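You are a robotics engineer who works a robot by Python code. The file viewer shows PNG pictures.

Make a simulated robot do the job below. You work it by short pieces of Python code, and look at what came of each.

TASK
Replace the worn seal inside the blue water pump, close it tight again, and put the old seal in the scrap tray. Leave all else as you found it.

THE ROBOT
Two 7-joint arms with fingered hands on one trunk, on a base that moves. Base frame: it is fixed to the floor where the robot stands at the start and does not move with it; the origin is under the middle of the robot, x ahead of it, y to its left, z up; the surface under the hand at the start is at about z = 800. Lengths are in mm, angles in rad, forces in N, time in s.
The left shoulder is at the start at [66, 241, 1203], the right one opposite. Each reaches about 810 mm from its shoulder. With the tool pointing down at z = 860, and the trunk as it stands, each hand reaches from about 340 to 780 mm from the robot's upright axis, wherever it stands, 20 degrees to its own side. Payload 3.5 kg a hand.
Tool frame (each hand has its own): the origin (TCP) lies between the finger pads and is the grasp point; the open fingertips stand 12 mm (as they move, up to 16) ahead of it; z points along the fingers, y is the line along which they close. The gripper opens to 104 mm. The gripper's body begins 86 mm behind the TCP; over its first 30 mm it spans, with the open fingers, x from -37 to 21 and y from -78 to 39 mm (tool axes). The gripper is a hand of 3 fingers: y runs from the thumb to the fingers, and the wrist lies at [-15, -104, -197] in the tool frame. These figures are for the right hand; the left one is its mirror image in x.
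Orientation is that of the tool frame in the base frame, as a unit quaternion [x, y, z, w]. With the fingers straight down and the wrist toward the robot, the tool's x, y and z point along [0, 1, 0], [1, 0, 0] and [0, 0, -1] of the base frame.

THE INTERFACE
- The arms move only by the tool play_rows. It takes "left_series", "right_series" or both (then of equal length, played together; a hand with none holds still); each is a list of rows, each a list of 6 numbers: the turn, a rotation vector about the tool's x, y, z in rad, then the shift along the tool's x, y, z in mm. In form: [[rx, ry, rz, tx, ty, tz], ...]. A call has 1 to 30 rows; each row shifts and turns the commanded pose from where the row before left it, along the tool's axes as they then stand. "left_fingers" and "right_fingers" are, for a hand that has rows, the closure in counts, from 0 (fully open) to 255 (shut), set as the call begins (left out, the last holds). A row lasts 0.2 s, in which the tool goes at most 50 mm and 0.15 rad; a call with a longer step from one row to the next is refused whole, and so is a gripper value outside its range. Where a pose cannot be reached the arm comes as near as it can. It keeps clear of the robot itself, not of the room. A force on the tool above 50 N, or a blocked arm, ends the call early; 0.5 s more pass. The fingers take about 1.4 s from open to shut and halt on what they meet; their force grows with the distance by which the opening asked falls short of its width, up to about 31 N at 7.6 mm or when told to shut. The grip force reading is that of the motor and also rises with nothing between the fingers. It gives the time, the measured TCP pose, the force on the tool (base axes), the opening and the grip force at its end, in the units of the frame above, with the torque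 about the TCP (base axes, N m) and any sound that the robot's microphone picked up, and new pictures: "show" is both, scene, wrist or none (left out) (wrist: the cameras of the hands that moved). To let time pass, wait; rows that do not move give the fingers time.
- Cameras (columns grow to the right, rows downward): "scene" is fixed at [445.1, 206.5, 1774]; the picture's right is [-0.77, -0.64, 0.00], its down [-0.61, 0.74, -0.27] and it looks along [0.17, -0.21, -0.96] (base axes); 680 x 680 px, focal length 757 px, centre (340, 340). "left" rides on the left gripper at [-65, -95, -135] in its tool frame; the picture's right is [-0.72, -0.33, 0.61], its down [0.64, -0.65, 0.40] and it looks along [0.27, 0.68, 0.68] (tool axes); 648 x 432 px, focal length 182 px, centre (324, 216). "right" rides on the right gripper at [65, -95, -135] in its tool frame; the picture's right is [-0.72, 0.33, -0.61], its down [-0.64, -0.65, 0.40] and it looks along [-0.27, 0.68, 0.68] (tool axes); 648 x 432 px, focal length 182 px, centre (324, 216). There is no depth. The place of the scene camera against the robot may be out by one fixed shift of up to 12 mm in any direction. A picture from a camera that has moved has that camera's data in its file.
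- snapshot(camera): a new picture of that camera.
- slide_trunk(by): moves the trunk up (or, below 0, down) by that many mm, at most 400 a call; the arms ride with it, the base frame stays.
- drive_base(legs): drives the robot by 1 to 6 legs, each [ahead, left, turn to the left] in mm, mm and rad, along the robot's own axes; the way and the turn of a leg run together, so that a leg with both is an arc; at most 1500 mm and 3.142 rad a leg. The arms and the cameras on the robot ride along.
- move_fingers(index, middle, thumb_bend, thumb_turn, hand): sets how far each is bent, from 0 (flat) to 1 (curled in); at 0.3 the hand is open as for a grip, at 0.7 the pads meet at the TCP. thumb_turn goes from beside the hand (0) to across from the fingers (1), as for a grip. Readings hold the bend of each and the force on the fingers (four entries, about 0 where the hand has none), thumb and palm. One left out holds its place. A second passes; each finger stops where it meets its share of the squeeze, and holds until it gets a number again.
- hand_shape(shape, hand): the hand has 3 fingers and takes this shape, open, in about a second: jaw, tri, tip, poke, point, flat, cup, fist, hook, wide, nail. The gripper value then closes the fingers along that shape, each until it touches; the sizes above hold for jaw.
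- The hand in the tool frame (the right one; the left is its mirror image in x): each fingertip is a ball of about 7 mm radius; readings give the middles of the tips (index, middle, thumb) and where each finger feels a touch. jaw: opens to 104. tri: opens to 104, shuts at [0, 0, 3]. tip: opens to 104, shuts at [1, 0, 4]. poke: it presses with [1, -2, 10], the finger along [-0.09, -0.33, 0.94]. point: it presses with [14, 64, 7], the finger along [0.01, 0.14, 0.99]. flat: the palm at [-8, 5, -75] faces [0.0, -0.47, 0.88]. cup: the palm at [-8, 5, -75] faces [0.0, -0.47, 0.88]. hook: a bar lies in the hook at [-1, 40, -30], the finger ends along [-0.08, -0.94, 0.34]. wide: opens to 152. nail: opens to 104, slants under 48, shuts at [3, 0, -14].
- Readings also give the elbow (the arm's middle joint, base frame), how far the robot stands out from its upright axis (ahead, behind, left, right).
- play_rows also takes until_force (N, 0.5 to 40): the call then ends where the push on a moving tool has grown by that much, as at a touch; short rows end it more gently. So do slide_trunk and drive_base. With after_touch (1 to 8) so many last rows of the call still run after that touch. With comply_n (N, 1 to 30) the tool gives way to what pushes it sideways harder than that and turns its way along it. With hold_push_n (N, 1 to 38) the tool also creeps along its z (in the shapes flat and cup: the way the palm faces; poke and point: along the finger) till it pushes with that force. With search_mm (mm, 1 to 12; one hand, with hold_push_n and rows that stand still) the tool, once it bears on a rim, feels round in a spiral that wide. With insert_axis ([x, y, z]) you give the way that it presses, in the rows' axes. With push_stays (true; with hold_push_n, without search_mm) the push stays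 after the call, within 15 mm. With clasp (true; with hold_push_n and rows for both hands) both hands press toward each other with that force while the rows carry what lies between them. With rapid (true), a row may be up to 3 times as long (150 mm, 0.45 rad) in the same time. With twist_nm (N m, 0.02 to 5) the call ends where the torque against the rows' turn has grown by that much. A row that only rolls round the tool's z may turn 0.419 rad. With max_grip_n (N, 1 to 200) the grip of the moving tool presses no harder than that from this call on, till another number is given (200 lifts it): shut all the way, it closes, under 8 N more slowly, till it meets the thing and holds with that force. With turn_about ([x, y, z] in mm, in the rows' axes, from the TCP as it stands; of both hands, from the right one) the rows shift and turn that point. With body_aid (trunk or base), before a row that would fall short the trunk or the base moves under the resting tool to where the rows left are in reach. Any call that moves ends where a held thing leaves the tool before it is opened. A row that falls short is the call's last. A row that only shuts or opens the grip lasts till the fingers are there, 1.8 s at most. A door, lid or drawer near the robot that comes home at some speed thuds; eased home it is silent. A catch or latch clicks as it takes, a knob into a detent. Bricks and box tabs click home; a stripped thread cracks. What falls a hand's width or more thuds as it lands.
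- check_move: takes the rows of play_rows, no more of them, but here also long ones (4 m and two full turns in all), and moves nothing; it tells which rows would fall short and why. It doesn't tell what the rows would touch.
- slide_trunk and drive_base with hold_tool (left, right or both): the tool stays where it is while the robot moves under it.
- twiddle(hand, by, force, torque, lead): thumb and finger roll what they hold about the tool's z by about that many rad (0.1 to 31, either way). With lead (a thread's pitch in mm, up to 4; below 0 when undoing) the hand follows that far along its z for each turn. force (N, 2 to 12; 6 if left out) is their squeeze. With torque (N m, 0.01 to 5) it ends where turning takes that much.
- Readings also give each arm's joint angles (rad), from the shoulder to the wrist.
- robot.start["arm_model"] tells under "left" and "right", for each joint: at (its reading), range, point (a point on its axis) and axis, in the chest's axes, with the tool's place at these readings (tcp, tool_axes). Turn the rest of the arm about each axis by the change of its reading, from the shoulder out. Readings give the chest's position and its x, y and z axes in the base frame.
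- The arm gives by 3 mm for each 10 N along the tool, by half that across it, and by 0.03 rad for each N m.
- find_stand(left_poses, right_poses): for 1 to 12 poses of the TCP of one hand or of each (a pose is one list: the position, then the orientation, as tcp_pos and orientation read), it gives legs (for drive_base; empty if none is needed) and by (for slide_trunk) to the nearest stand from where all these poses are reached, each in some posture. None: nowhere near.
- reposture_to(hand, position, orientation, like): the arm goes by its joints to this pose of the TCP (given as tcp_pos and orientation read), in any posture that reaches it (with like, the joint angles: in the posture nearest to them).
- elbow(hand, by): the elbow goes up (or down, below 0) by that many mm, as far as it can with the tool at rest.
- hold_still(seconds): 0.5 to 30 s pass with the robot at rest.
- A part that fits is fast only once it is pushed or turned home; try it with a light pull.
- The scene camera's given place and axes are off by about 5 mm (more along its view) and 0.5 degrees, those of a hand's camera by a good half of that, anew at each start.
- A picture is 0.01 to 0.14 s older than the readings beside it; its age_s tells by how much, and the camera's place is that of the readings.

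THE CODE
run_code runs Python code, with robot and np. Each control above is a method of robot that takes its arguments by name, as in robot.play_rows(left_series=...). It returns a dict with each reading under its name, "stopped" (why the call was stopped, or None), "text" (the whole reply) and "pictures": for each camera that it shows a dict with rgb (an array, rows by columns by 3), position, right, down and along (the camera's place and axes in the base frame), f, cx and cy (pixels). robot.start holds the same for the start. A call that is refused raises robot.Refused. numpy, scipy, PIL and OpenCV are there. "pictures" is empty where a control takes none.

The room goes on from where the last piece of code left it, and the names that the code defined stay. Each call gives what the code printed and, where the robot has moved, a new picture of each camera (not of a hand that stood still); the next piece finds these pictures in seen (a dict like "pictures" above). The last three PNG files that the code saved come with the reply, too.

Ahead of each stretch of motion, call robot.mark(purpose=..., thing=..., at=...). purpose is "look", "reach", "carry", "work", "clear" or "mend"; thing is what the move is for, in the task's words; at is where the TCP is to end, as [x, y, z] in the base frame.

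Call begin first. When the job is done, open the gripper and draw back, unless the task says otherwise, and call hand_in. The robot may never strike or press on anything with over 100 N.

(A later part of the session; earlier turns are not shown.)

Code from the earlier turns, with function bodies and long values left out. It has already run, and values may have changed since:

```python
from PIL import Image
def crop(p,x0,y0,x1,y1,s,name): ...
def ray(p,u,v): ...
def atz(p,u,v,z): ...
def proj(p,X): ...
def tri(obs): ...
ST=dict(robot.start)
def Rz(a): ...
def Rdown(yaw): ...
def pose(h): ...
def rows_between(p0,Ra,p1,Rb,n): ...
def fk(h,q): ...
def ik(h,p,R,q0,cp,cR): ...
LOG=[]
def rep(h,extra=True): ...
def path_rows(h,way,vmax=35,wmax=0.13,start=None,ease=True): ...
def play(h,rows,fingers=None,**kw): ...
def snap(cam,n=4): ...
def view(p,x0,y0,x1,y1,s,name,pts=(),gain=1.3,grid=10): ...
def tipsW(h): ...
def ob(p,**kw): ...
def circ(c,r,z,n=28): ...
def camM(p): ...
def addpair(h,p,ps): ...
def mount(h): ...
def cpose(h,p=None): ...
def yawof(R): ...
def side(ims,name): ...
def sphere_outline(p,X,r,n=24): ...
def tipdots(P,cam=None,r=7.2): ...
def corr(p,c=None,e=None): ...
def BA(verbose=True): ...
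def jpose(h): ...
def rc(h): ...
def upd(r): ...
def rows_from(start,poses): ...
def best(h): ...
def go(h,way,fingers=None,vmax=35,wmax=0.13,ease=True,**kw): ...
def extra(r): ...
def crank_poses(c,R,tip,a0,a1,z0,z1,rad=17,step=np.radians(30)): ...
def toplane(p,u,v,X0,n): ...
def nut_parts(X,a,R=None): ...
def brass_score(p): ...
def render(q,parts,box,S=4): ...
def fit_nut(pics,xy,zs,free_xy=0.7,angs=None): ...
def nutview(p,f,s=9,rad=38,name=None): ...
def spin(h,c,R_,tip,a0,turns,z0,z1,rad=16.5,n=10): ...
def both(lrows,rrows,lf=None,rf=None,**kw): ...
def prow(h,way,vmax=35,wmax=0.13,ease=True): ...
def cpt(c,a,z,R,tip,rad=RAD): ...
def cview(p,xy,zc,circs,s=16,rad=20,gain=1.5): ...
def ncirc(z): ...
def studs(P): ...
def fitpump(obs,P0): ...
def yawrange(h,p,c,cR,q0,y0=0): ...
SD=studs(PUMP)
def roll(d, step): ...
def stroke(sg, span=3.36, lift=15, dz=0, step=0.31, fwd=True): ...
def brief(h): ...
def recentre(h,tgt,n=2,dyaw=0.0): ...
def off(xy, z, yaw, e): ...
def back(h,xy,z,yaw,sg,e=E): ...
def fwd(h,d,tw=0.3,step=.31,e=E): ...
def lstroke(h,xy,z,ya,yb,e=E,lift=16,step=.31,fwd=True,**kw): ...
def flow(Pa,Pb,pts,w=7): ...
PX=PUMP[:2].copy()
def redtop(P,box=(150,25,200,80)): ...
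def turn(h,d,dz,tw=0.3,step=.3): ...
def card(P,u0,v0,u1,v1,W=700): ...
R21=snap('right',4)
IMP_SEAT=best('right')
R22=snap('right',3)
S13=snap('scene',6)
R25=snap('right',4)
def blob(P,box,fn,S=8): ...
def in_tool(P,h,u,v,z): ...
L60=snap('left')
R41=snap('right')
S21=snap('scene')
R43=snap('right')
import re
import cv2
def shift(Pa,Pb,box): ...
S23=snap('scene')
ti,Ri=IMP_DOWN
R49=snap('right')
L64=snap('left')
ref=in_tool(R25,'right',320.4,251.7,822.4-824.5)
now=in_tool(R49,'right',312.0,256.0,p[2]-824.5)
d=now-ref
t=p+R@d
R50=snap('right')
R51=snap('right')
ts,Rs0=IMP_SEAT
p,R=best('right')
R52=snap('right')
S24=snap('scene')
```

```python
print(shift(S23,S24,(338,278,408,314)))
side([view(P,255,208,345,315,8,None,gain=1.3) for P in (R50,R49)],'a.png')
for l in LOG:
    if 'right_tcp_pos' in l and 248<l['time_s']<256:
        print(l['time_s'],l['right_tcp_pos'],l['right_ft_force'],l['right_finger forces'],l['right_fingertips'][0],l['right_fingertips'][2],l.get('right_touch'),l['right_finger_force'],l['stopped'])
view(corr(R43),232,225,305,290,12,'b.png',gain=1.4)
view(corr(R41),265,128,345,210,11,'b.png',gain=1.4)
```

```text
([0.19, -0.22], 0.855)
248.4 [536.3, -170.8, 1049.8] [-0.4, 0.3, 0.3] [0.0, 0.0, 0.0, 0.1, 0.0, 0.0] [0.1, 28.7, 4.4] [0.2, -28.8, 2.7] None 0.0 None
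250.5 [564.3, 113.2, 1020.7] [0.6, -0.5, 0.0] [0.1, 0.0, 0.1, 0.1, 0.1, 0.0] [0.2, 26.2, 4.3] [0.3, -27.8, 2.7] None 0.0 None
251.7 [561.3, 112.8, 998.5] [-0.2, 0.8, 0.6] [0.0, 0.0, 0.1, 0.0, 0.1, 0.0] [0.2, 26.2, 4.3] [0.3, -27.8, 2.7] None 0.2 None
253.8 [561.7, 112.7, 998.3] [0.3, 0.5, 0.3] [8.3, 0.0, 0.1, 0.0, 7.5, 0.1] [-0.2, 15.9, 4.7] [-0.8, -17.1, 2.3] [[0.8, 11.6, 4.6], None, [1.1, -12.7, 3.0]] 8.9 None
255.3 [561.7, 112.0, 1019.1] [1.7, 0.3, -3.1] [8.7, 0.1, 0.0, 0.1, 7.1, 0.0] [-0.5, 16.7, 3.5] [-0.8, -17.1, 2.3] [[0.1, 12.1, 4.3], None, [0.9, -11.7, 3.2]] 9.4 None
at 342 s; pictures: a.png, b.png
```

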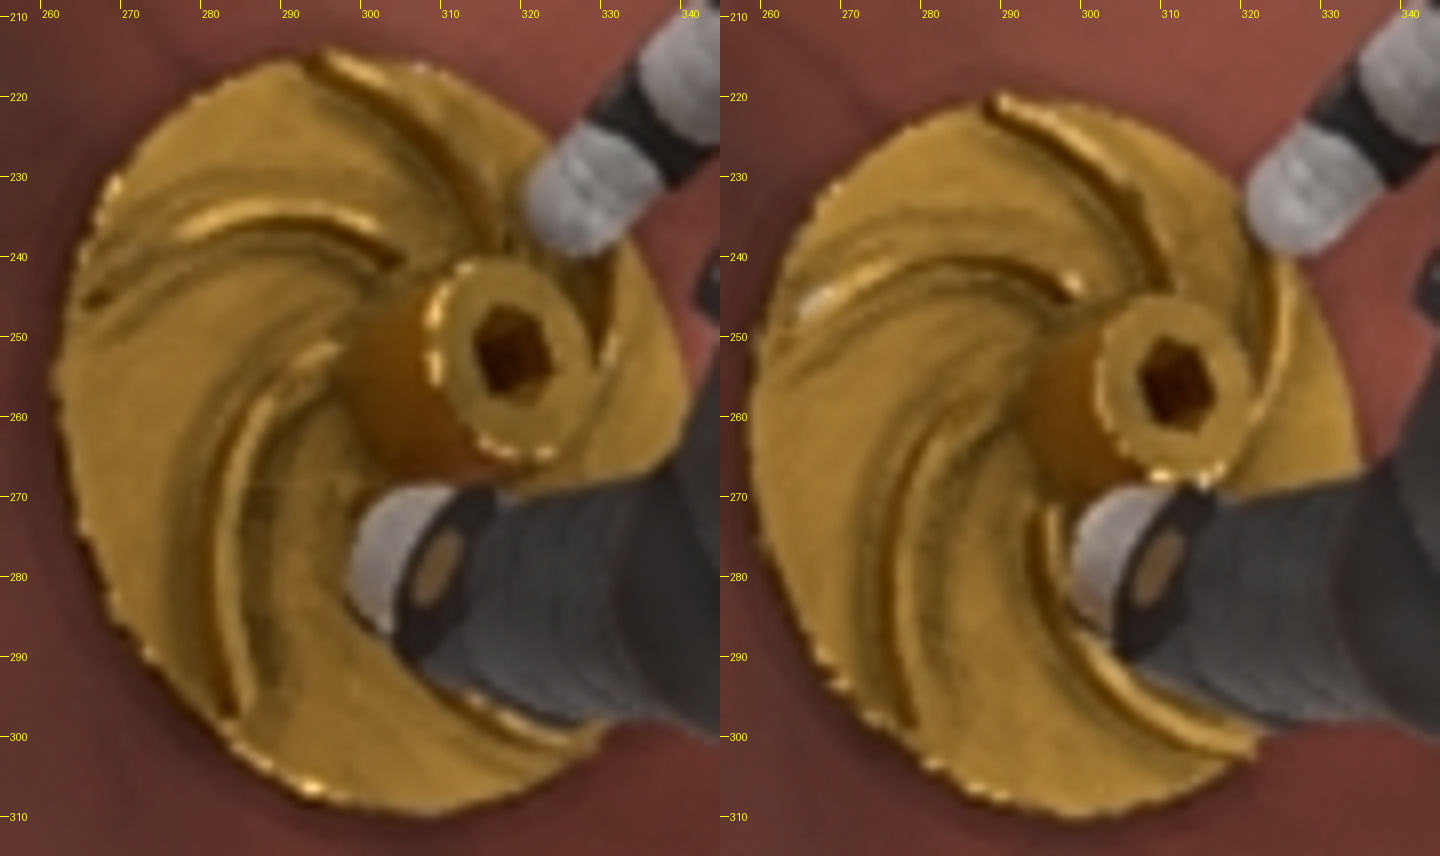

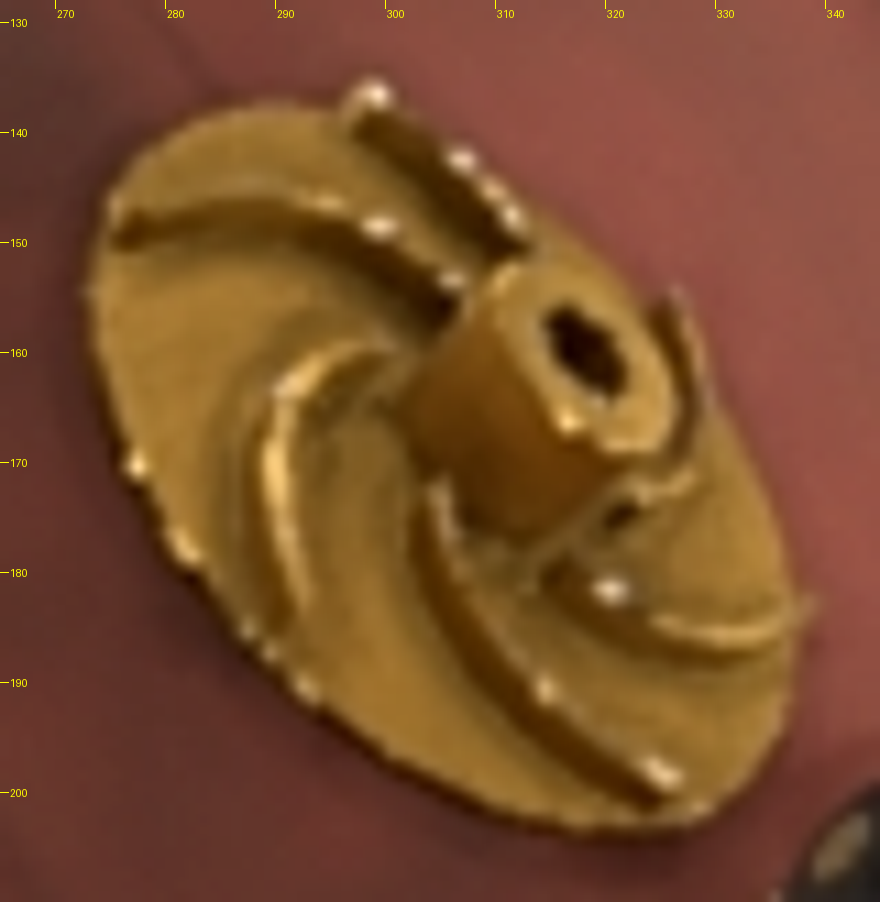

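```python
robot.mark(purpose='mend',thing='impeller',at=[638.6,-90.2,820])
t=np.array([638.7,-90.3,819.8])
p,R=best('right')
rows=rows_from((p,R),[(p+[0,0,0],Ri),(p+[0,0,-3],Ri),(p+[0,0,-7],Ri)])
r=play('right',rows,fingers=175)
r=go('right',[(t,Ri)],vmax=5,until_force=2.5)
brief('right')
R53=snap('right')
side([view(P,295,228,348,280,14,None,gain=1.2) for P in (R53,R25)],'a.png')
```

```text
t=344.1 p=[639.3 -90.5 821.1] yaw=0.35 F=[0.4, -0.6, -0.1] Tz=-0.01 ff=[0.0, 0.1, 0.1, 0.0, 0.6, 0.1] tips=[[0.2, 24.0, 3.9], [-0.1, -24.2, 2.7]] touch=[None, None, [-3.3, -26.2, 11.8]] q=[1.52, 0.463, -1.937, 1.517, -2.393, 0.745, -1.96] stop=None
at 344 s; pictures: scene, right, a.png
```

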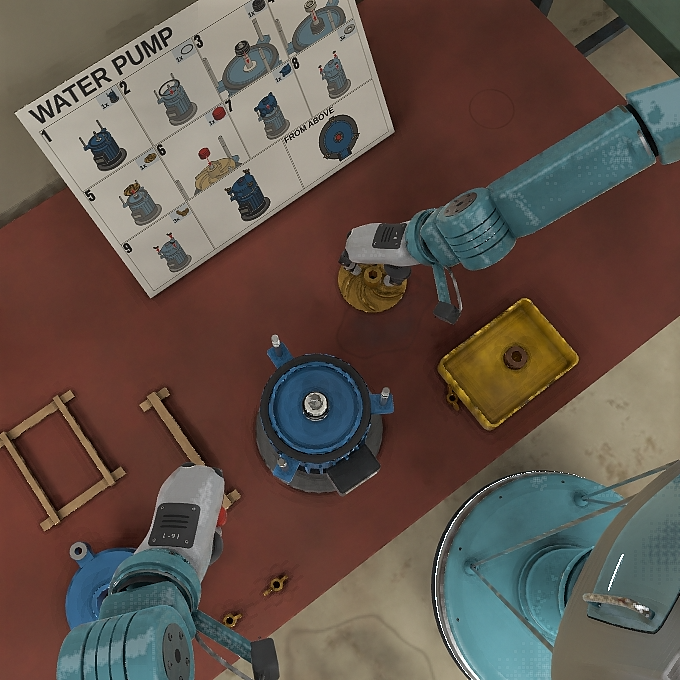

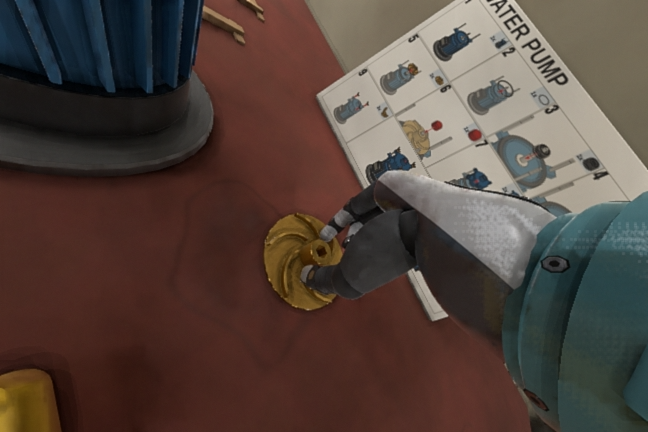

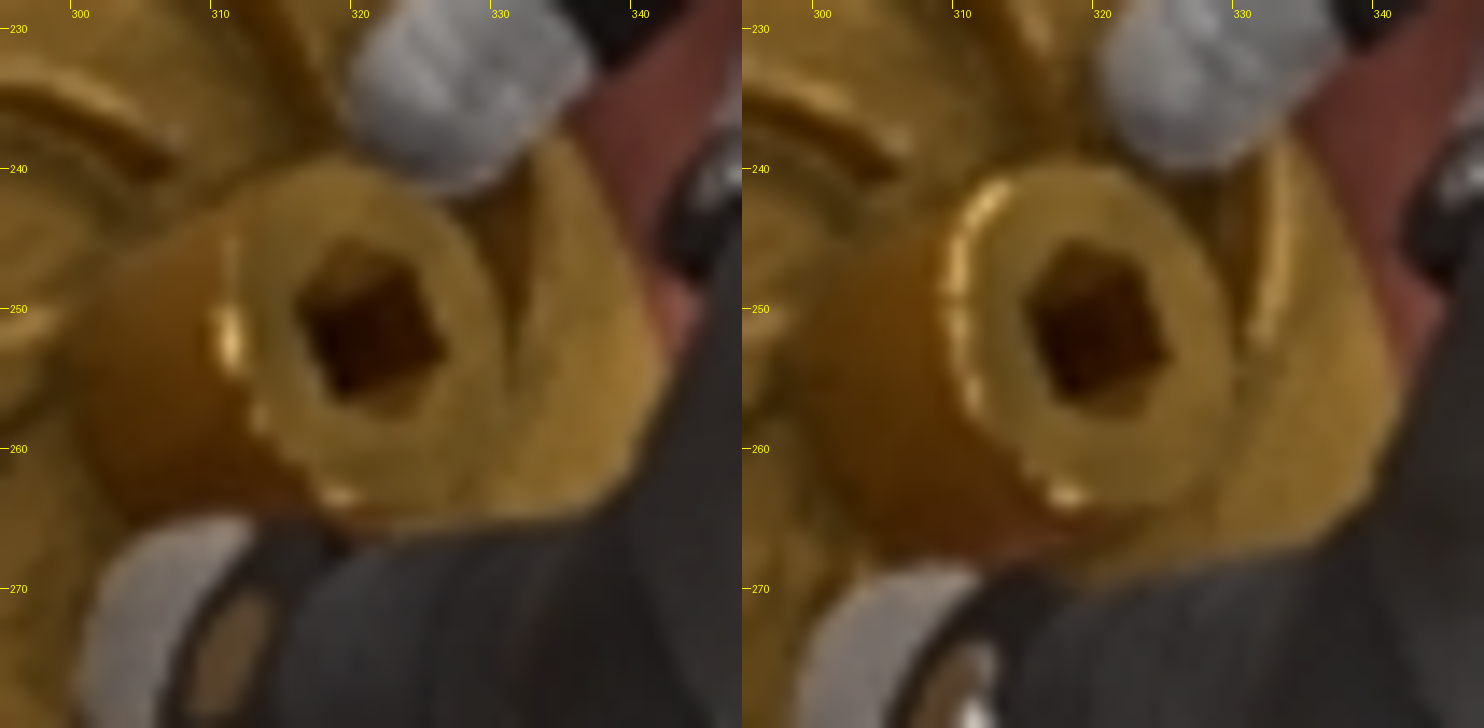

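```python
r=play('right',[[0]*6,[0]*6],fingers=255,max_grip_n=15)
brief('right');print(ST['right_finger_force'])
R54=snap('right')
robot.mark(purpose='carry',thing='impeller',at=ts.tolist())
r=play('right',[[0,0,0,0,0,-d] for d in (1.5,2.5,4,5,4)])
brief('right');print(ST['right_finger_force'])
R55=snap('right')
side([view(P,295,228,348,280,9,None,gain=1.2) for P in (R54,R55,R21)],'a.png')
```

```text
t=345.2 p=[639.4 -90.4 821.3] yaw=0.35 F=[0.3, -0.9, 1.4] Tz=0.01 ff=[10.2, 0.1, 0.0, 0.0, 9.0, 0.0] tips=[[0.1, 16.3, 3.7], [-0.2, -17.1, 2.6]] touch=[[1.3, 13.2, 3.7], None, [0.7, -12.0, 2.5]] q=[1.52, 0.463, -1.937, 1.517, -2.393, 0.745, -1.96] stop=None
6.5
t=346.6 p=[638.8 -90.4 836.6] yaw=0.35 F=[-0.7, 0.6, -1.9] Tz=0.02 ff=[11.3, 0.0, 0.0, 0.1, 11.7, 0.0] tips=[[0.1, 16.3, 3.7], [-0.2, -17.1, 2.6]] touch=[[0.7, 12.3, 2.8], None, [1.6, -12.9, 3.0]] q=[1.553, 0.476, -1.93, 1.552, -2.361, 0.77, -1.972] stop=None
15.0
at 347 s; pictures: scene, right, a.png
```

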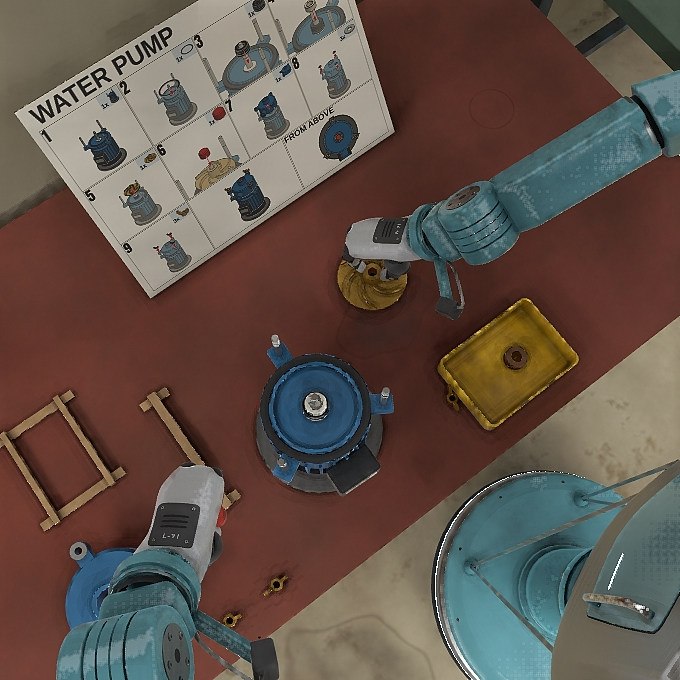

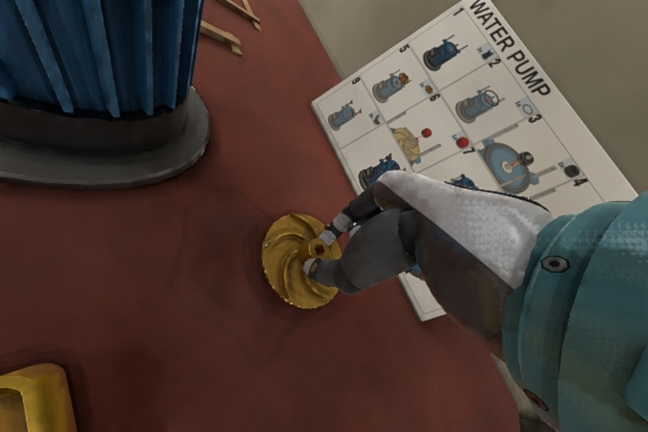

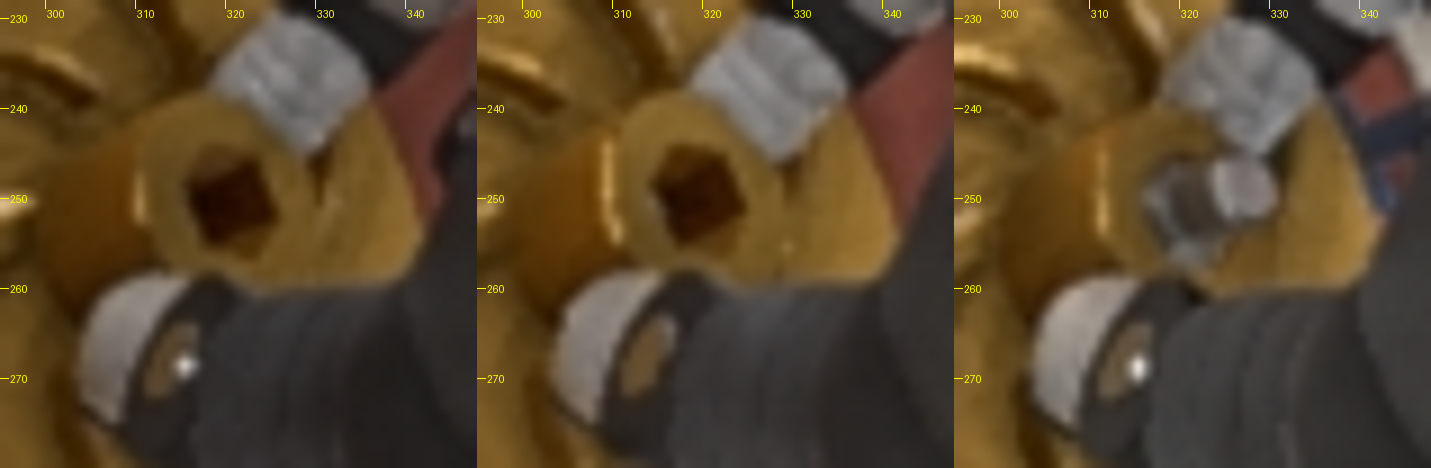

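```python
upd(robot.hold_still(seconds=1.5))
brief('right');print(ST['right_finger_force'],ST.get('right_mean force'))
R56=snap('right')
print(shift(R55,R56,(300,240,330,258)),shift(R54,R55,(300,240,330,258)),shift(R21,R55,(270,225,305,290)))
side([view(P,255,208,345,315,6,None,gain=1.3) for P in (R56,R22,R21)],'a.png')
```

```text
t=348.1 p=[639.1 -90.3 836.7] yaw=0.35 F=[-0.7, -0.2, -2.2] Tz=0.0 ff=[11.3, 0.1, 0.0, 0.1, 11.8, 0.0] tips=[[0.1, 16.3, 3.7], [-0.2, -17.1, 2.6]] touch=[[0.8, 12.6, 2.4], None, [1.4, -12.3, 4.0]] q=[1.553, 0.476, -1.93, 1.55, -2.361, 0.768, -1.972] stop=None
14.8 [0.01, -0.13, -2.53]
([-0.07, 0.0], 0.991) ([-0.97, -0.08], 0.925) ([-1.35, -0.83], 0.886)
at 348 s; pictures: scene, a.png
```

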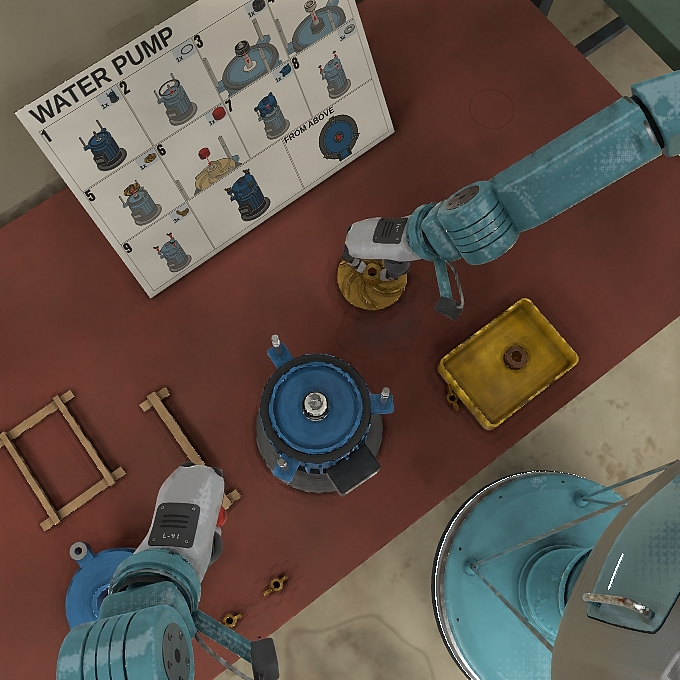

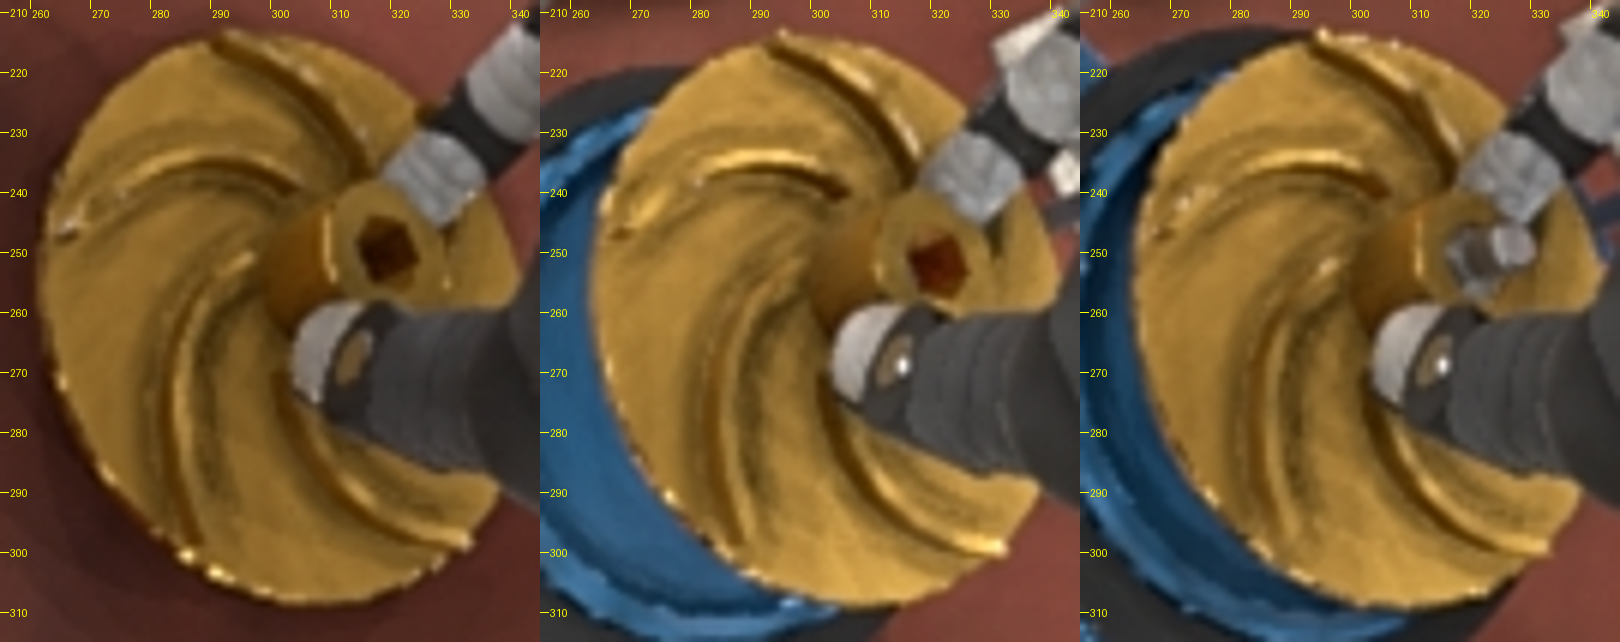

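```python
def rect_tool(P,h,z,rad=52,res=0.25,c=(0,0)):
    t,R=cpose(h,P);q=corr(P,e=np.zeros(6)); g=np.arange(-rad,rad,res); X,Y=np.meshgrid(g,g)
    W=t+np.stack([X+c[0],Y+c[1],np.full_like(X,z)],-1).reshape(-1,3)@R.T
    uv=proj(q,W).reshape(*X.shape,2).astype(np.float32)-0.5
    return cv2.remap(P['rgb'],uv[...,0],uv[...,1],cv2.INTER_CUBIC)
def rigid(A,B,mask,res=0.25):
    a=cv2.GaussianBlur(A[...,0].astype(np.float32)-A[...,2],(0,0),3);b=cv2.GaussianBlur(B[...,0].astype(np.float32)-B[...,2],(0,0),3)
    W=np.eye(2,3,dtype=np.float32);cc,W=cv2.findTransformECC(a,b,W,cv2.MOTION_EUCLIDEAN,(3,200,1e-7),mask.astype(np.uint8),1)
    c=np.array(a.shape[::-1])/2; return round(cc,3),round(np.degrees(np.arctan2(W[1,0],W[0,0])),2),np.round((W[:,:2]@c+W[:,2]-c)*res,2).tolist()
A=rect_tool(R21,'right',14);B=rect_tool(R56,'right',14);C=rect_tool(R22,'right',14)
g=np.arange(-52,52,.25);X,Y=np.meshgrid(g,g);rr=np.hypot(X-1,Y+1)
m=(rr>18)&(rr<44)&((A[...,0].astype(int)-A[...,2])>40)&((B[...,0].astype(int)-B[...,2])>40)&(X>-12)
m=cv2.erode(m.astype(np.uint8),np.ones((15,15)))>0
print(rigid(A,B,m),rigid(A,C,m),rigid(C,B,m))
side([Image.fromarray(np.clip(i*1.4,0,255).astype(np.uint8)) for i in (A,B,C)],'a.png')
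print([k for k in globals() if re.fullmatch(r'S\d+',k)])
side([view(P,303,390,329,418,16,None,gain=1.0) for P in (S13,S21,S24)] ,'b.png')
```

```text
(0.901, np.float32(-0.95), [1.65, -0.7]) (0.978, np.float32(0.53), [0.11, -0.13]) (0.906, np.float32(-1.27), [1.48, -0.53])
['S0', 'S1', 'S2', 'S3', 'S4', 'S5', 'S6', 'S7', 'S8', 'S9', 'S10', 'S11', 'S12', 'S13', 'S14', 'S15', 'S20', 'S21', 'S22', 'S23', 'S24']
at 348 s; pictures: a.png, b.png
```

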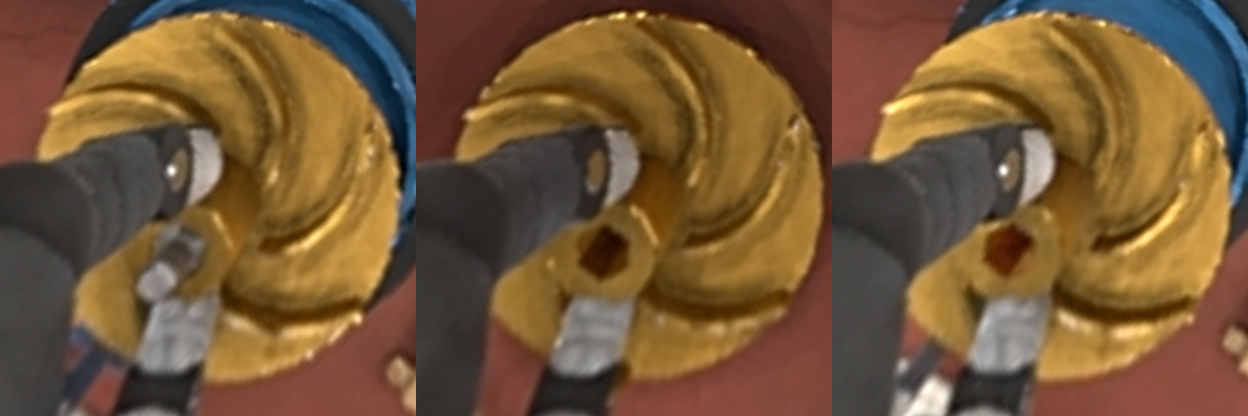

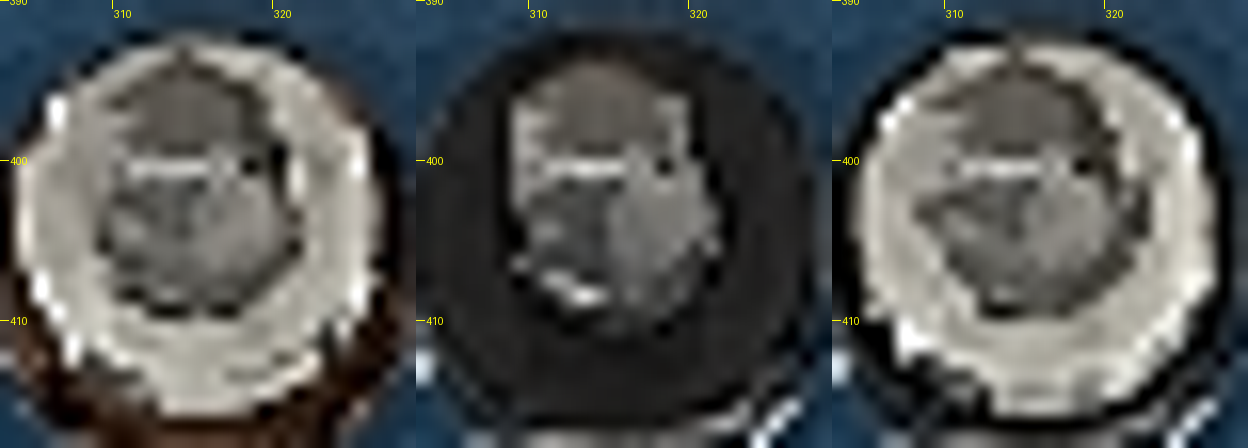

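```python
Rq=Rdown(0.338); t=np.array([562.4,110.9,1031])
robot.mark(purpose='carry',thing='impeller',at=[562.4,110.9,998])
r=go('right',[([634,-82,900],Ri),([624,-62,1010],Ri),([606,-20,1052],Rq),([t[0]+3,t[1]-12,1054],Rq),(t+[0,0,13],Rq),(t,Rq)],vmax=24)
brief('right')
L65=snap('left');R57=snap('right')
p,R=best('right')
print(shift(R56,R57,(300,240,330,258)))
a=cview(L65,PX,1020,[(4,1008,'red'),(11.8,p[2]+1.5,'cyan'),(47.4,p[2]-17,'lime')],s=9,rad=45)
b=cview(R57,PX,1012,[(4,1008,'red'),(11.8,p[2]+1.5,'cyan'),(47.4,p[2]-17,'lime')],s=7,rad=58)
side([a,b],'a.png')
```

```text
t=352.1 p=[ 561.8  110.7 1030.8] yaw=0.34 F=[-0.1, 0.2, -1.6] Tz=0.03 ff=[11.9, 0.0, 0.0, 0.0, 12.4, 0.0] tips=[[0.6, 15.9, 2.0], [0.7, -16.5, 2.5]] touch=[[1.5, 11.9, 3.6], None, [1.2, -10.8, 3.1]] q=[1.915, -0.002, -1.735, 1.571, -1.991, 1.225, -1.778] stop=None
([-0.25, -0.77], 0.869)
at 352 s; pictures: scene, right, a.png
```

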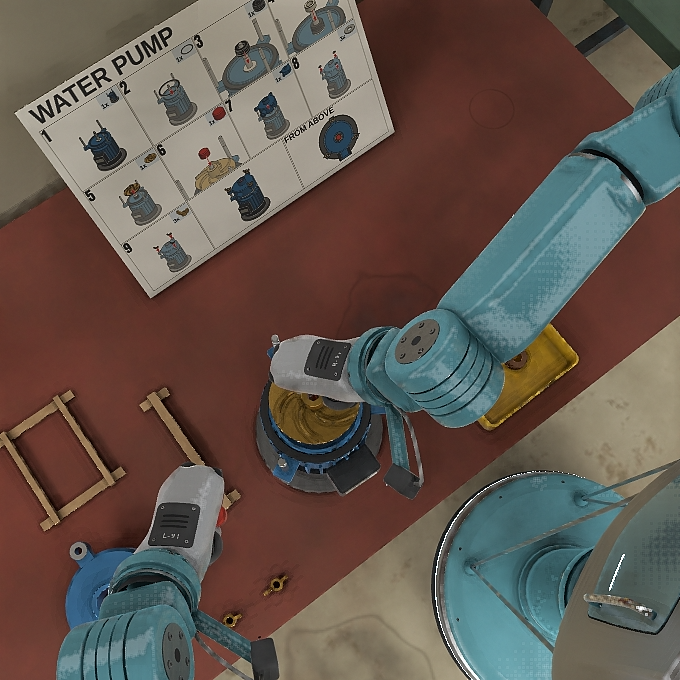

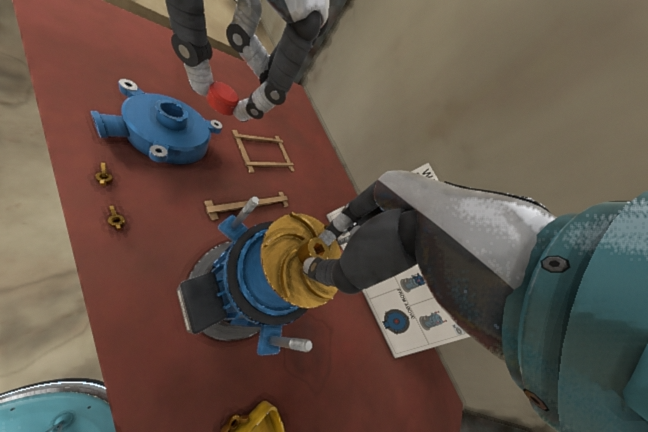

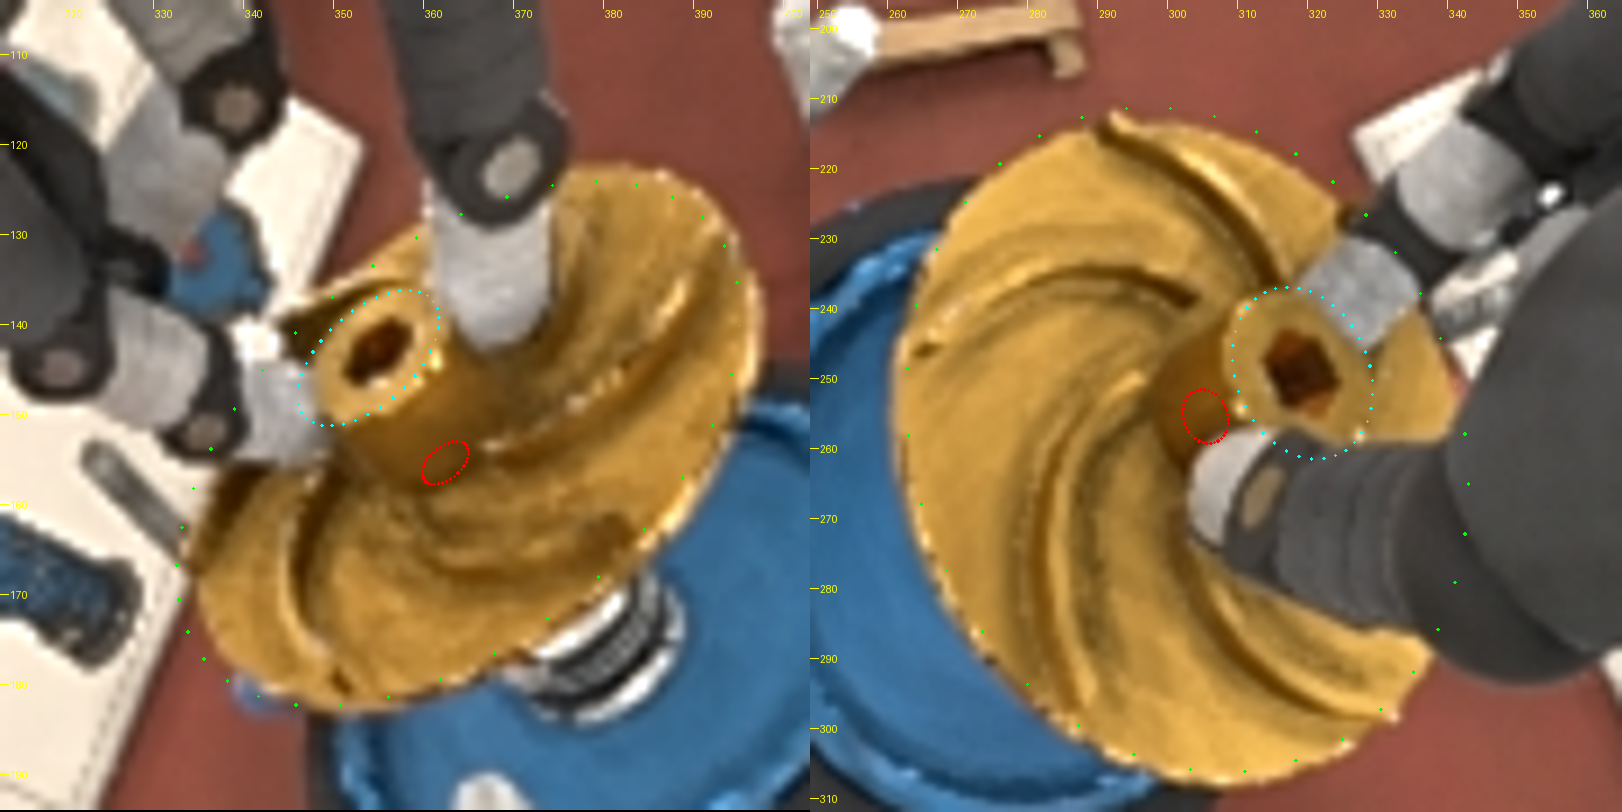

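```python
sh,_=shift(L64,L65,(385,186,440,235));print(sh, shift(L60,L64,(385,186,440,235)))
q=corr(L65,e=np.zeros(6)); stub=atz(q,363+sh[0],153.5+sh[1],1008)
for zt in (1029,1030,1031,1032,1033): print(zt,atz(q,355.1,143.1,zt)-stub)
A=rect_tool(R21,'right',14);B=rect_tool(R57,'right',14);print(rigid(A,B,m))
# pump features in the right camera, now against the seated picture
def ptool(P,z,uv):
    t,R=cpose('right',P); return in_tool(P,'right',uv[0],uv[1],z)
side([view(P,225,150,330,370,4,None,gain=1.2) for P in (R21,R57)],'a.png')
for P in (R21,R57):
    q=corr(P,e=np.zeros(6)); print([np.round(proj(q,[*SD[k][:2],1016.4]),1).tolist() for k in 'BC'])
```

```text
[0.03, -0.02] ([-0.05, 0.29], 0.923)
1029 [ 0.9 -1.  21. ]
1030 [ 0.1  0.3 22. ]
1031 [-0.7  1.5 23. ]
1032 [-1.4  2.8 24. ]
1033 [-2.2  4.  25. ]
(0.897, np.float32(-0.15), [2.25, -0.32])
[[333.5, 349.2], [269.6, 181.5]]
[[306.7, 343.7], [253.6, 200.0]]
at 352 s; pictures: a.png
```

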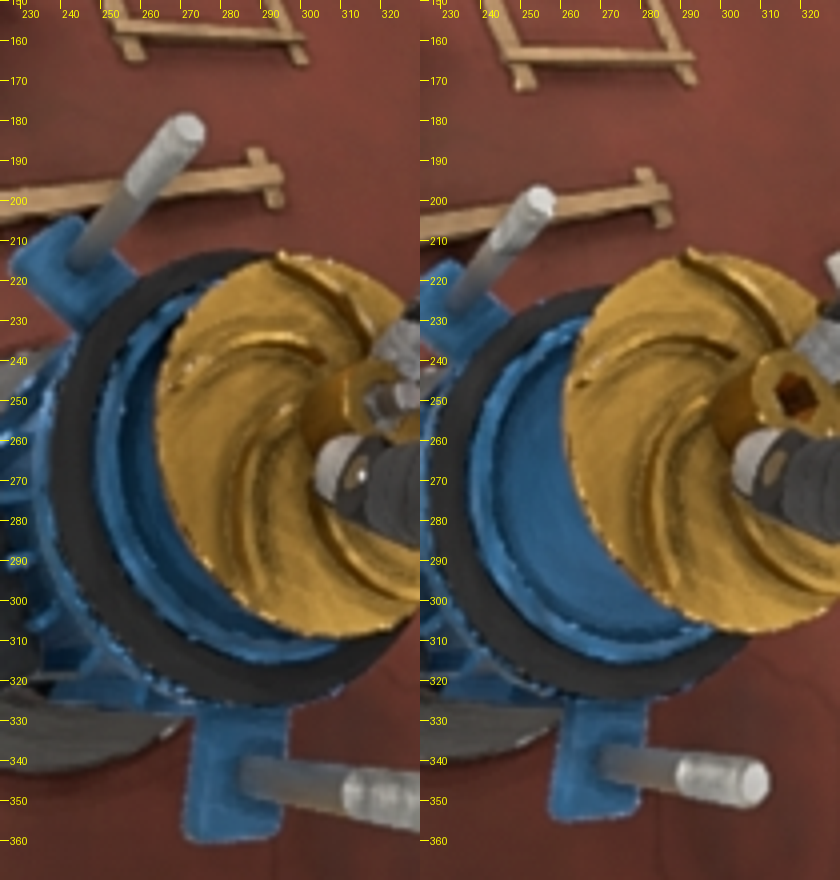

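```python
p,R=best('right'); Rq=Rdown(0.352)
rows=rows_from((p,R),[(p+[0.4,-0.3,-d],Rq) for d in (3,7,11,15,19,23,27,31,34,36)])
r=play('right',rows,until_force=2.5)
brief('right')
L66=snap('left');R58=snap('right')
side([view(L66,330,125,410,200,9,None,gain=1.1),view(R58,290,222,348,280,12,None,gain=1.2)],'a.png')
```

```text
t=354.3 p=[ 563.2  110.  1004.4] yaw=0.35 F=[0.6, -1.7, -4.0] Tz=0.03 ff=[12.1, 0.0, 0.1, 0.0, 11.4, 0.0] tips=[[0.6, 15.9, 2.0], [0.7, -16.5, 2.5]] touch=[[1.6, 12.1, 3.9], None, [1.8, -11.6, 3.8]] q=[1.868, -0.002, -1.77, 1.573, -2.04, 1.187, -1.758] stop=stopped in row 8 (right hand): the force on the tool changed by as much as was asked; the commanded pose now lies on the row's line, as far along as the tool got
    ["stopped in row 8 (right hand): the force on the tool changed by as much as was asked; the commanded pose now lies on the row's line, as far along as the tool got"]
at 354 s; pictures: scene, right, a.png
```

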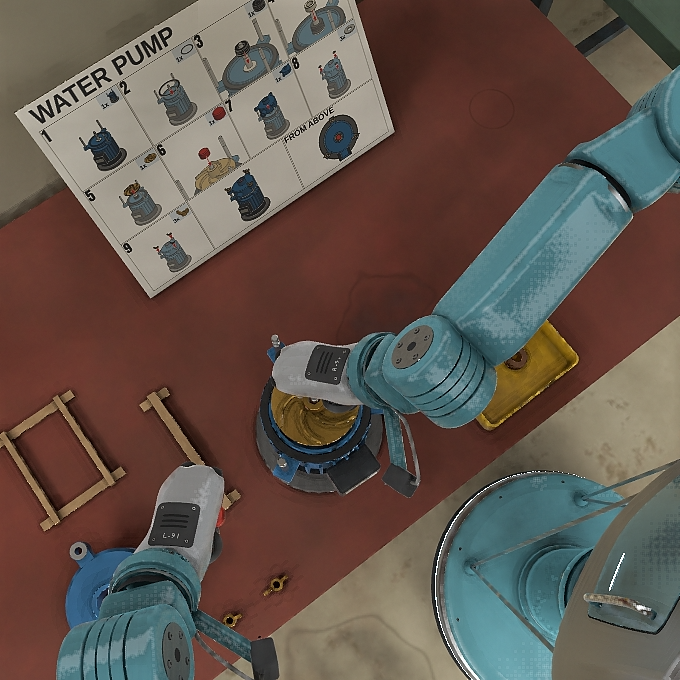

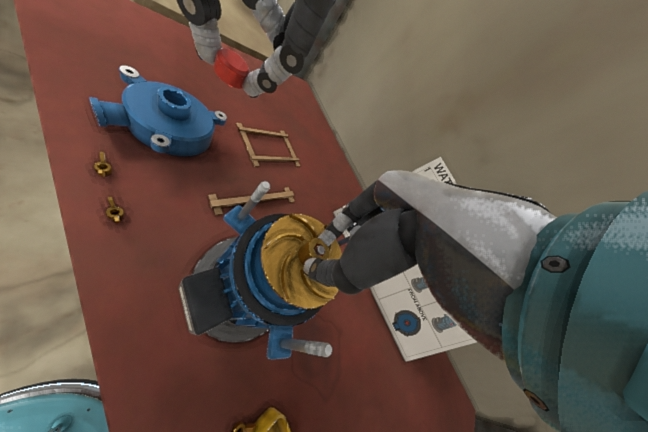

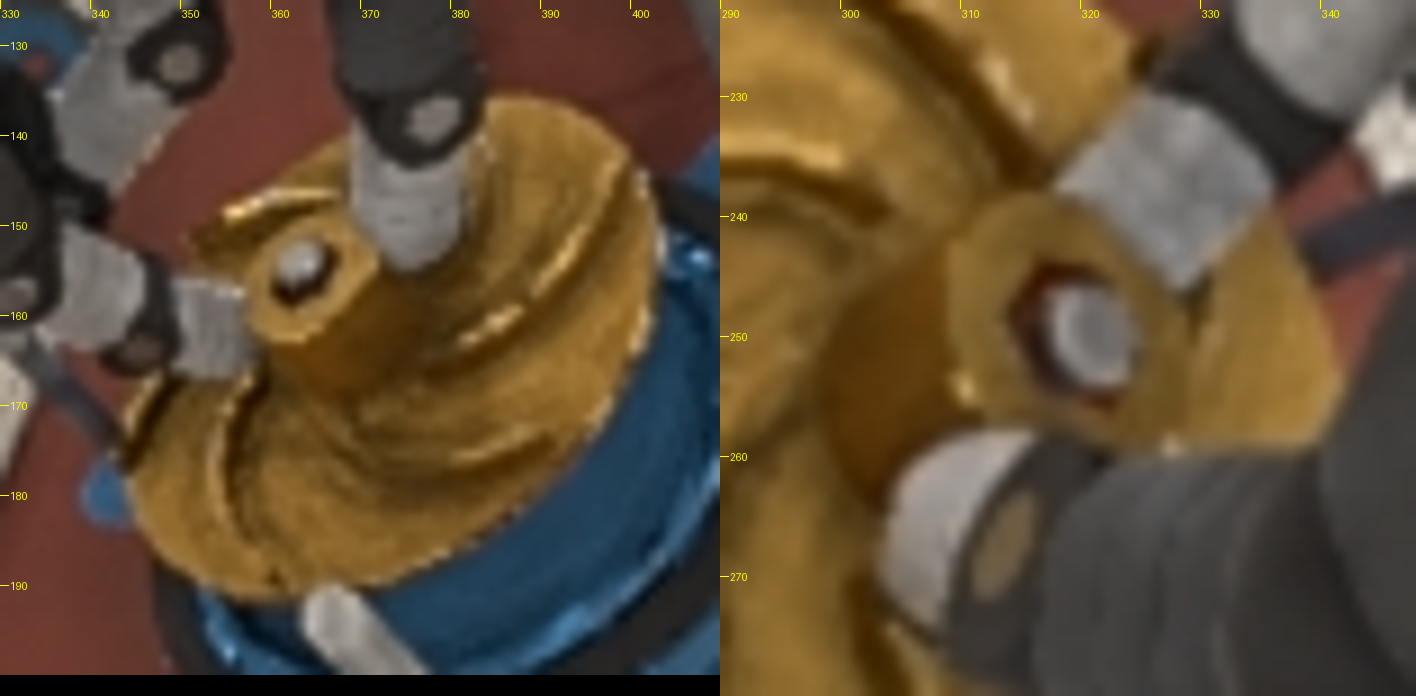

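```python
p,R=best('right')
rows=rows_from((p,R),[(p+[0,-0.3,-d],R) for d in (2.5,5,7,8.5,10)])
r=play('right',rows,until_force=6)
brief('right')
L67=snap('left');R59=snap('right')
side([view(L67,330,125,410,200,7,None,gain=1.1),view(R59,290,222,348,280,9,None,gain=1.2),view(R21,290,222,348,280,9,None,gain=1.2)],'a.png')
```

```text
t=355.8 p=[562.9 110.2 998.3] yaw=0.35 F=[-0.1, -1.9, 1.8] Tz=-0.04 ff=[12.2, 0.0, 0.0, 0.0, 13.2, 0.0] tips=[[0.6, 15.9, 2.0], [-0.6, -17.1, 2.0]] touch=[[0.4, 12.0, 2.9], None, [1.5, -11.4, 2.3]] q=[1.855, -0.002, -1.78, 1.569, -2.056, 1.178, -1.751] stop=None
at 356 s; pictures: scene, right, a.png
```

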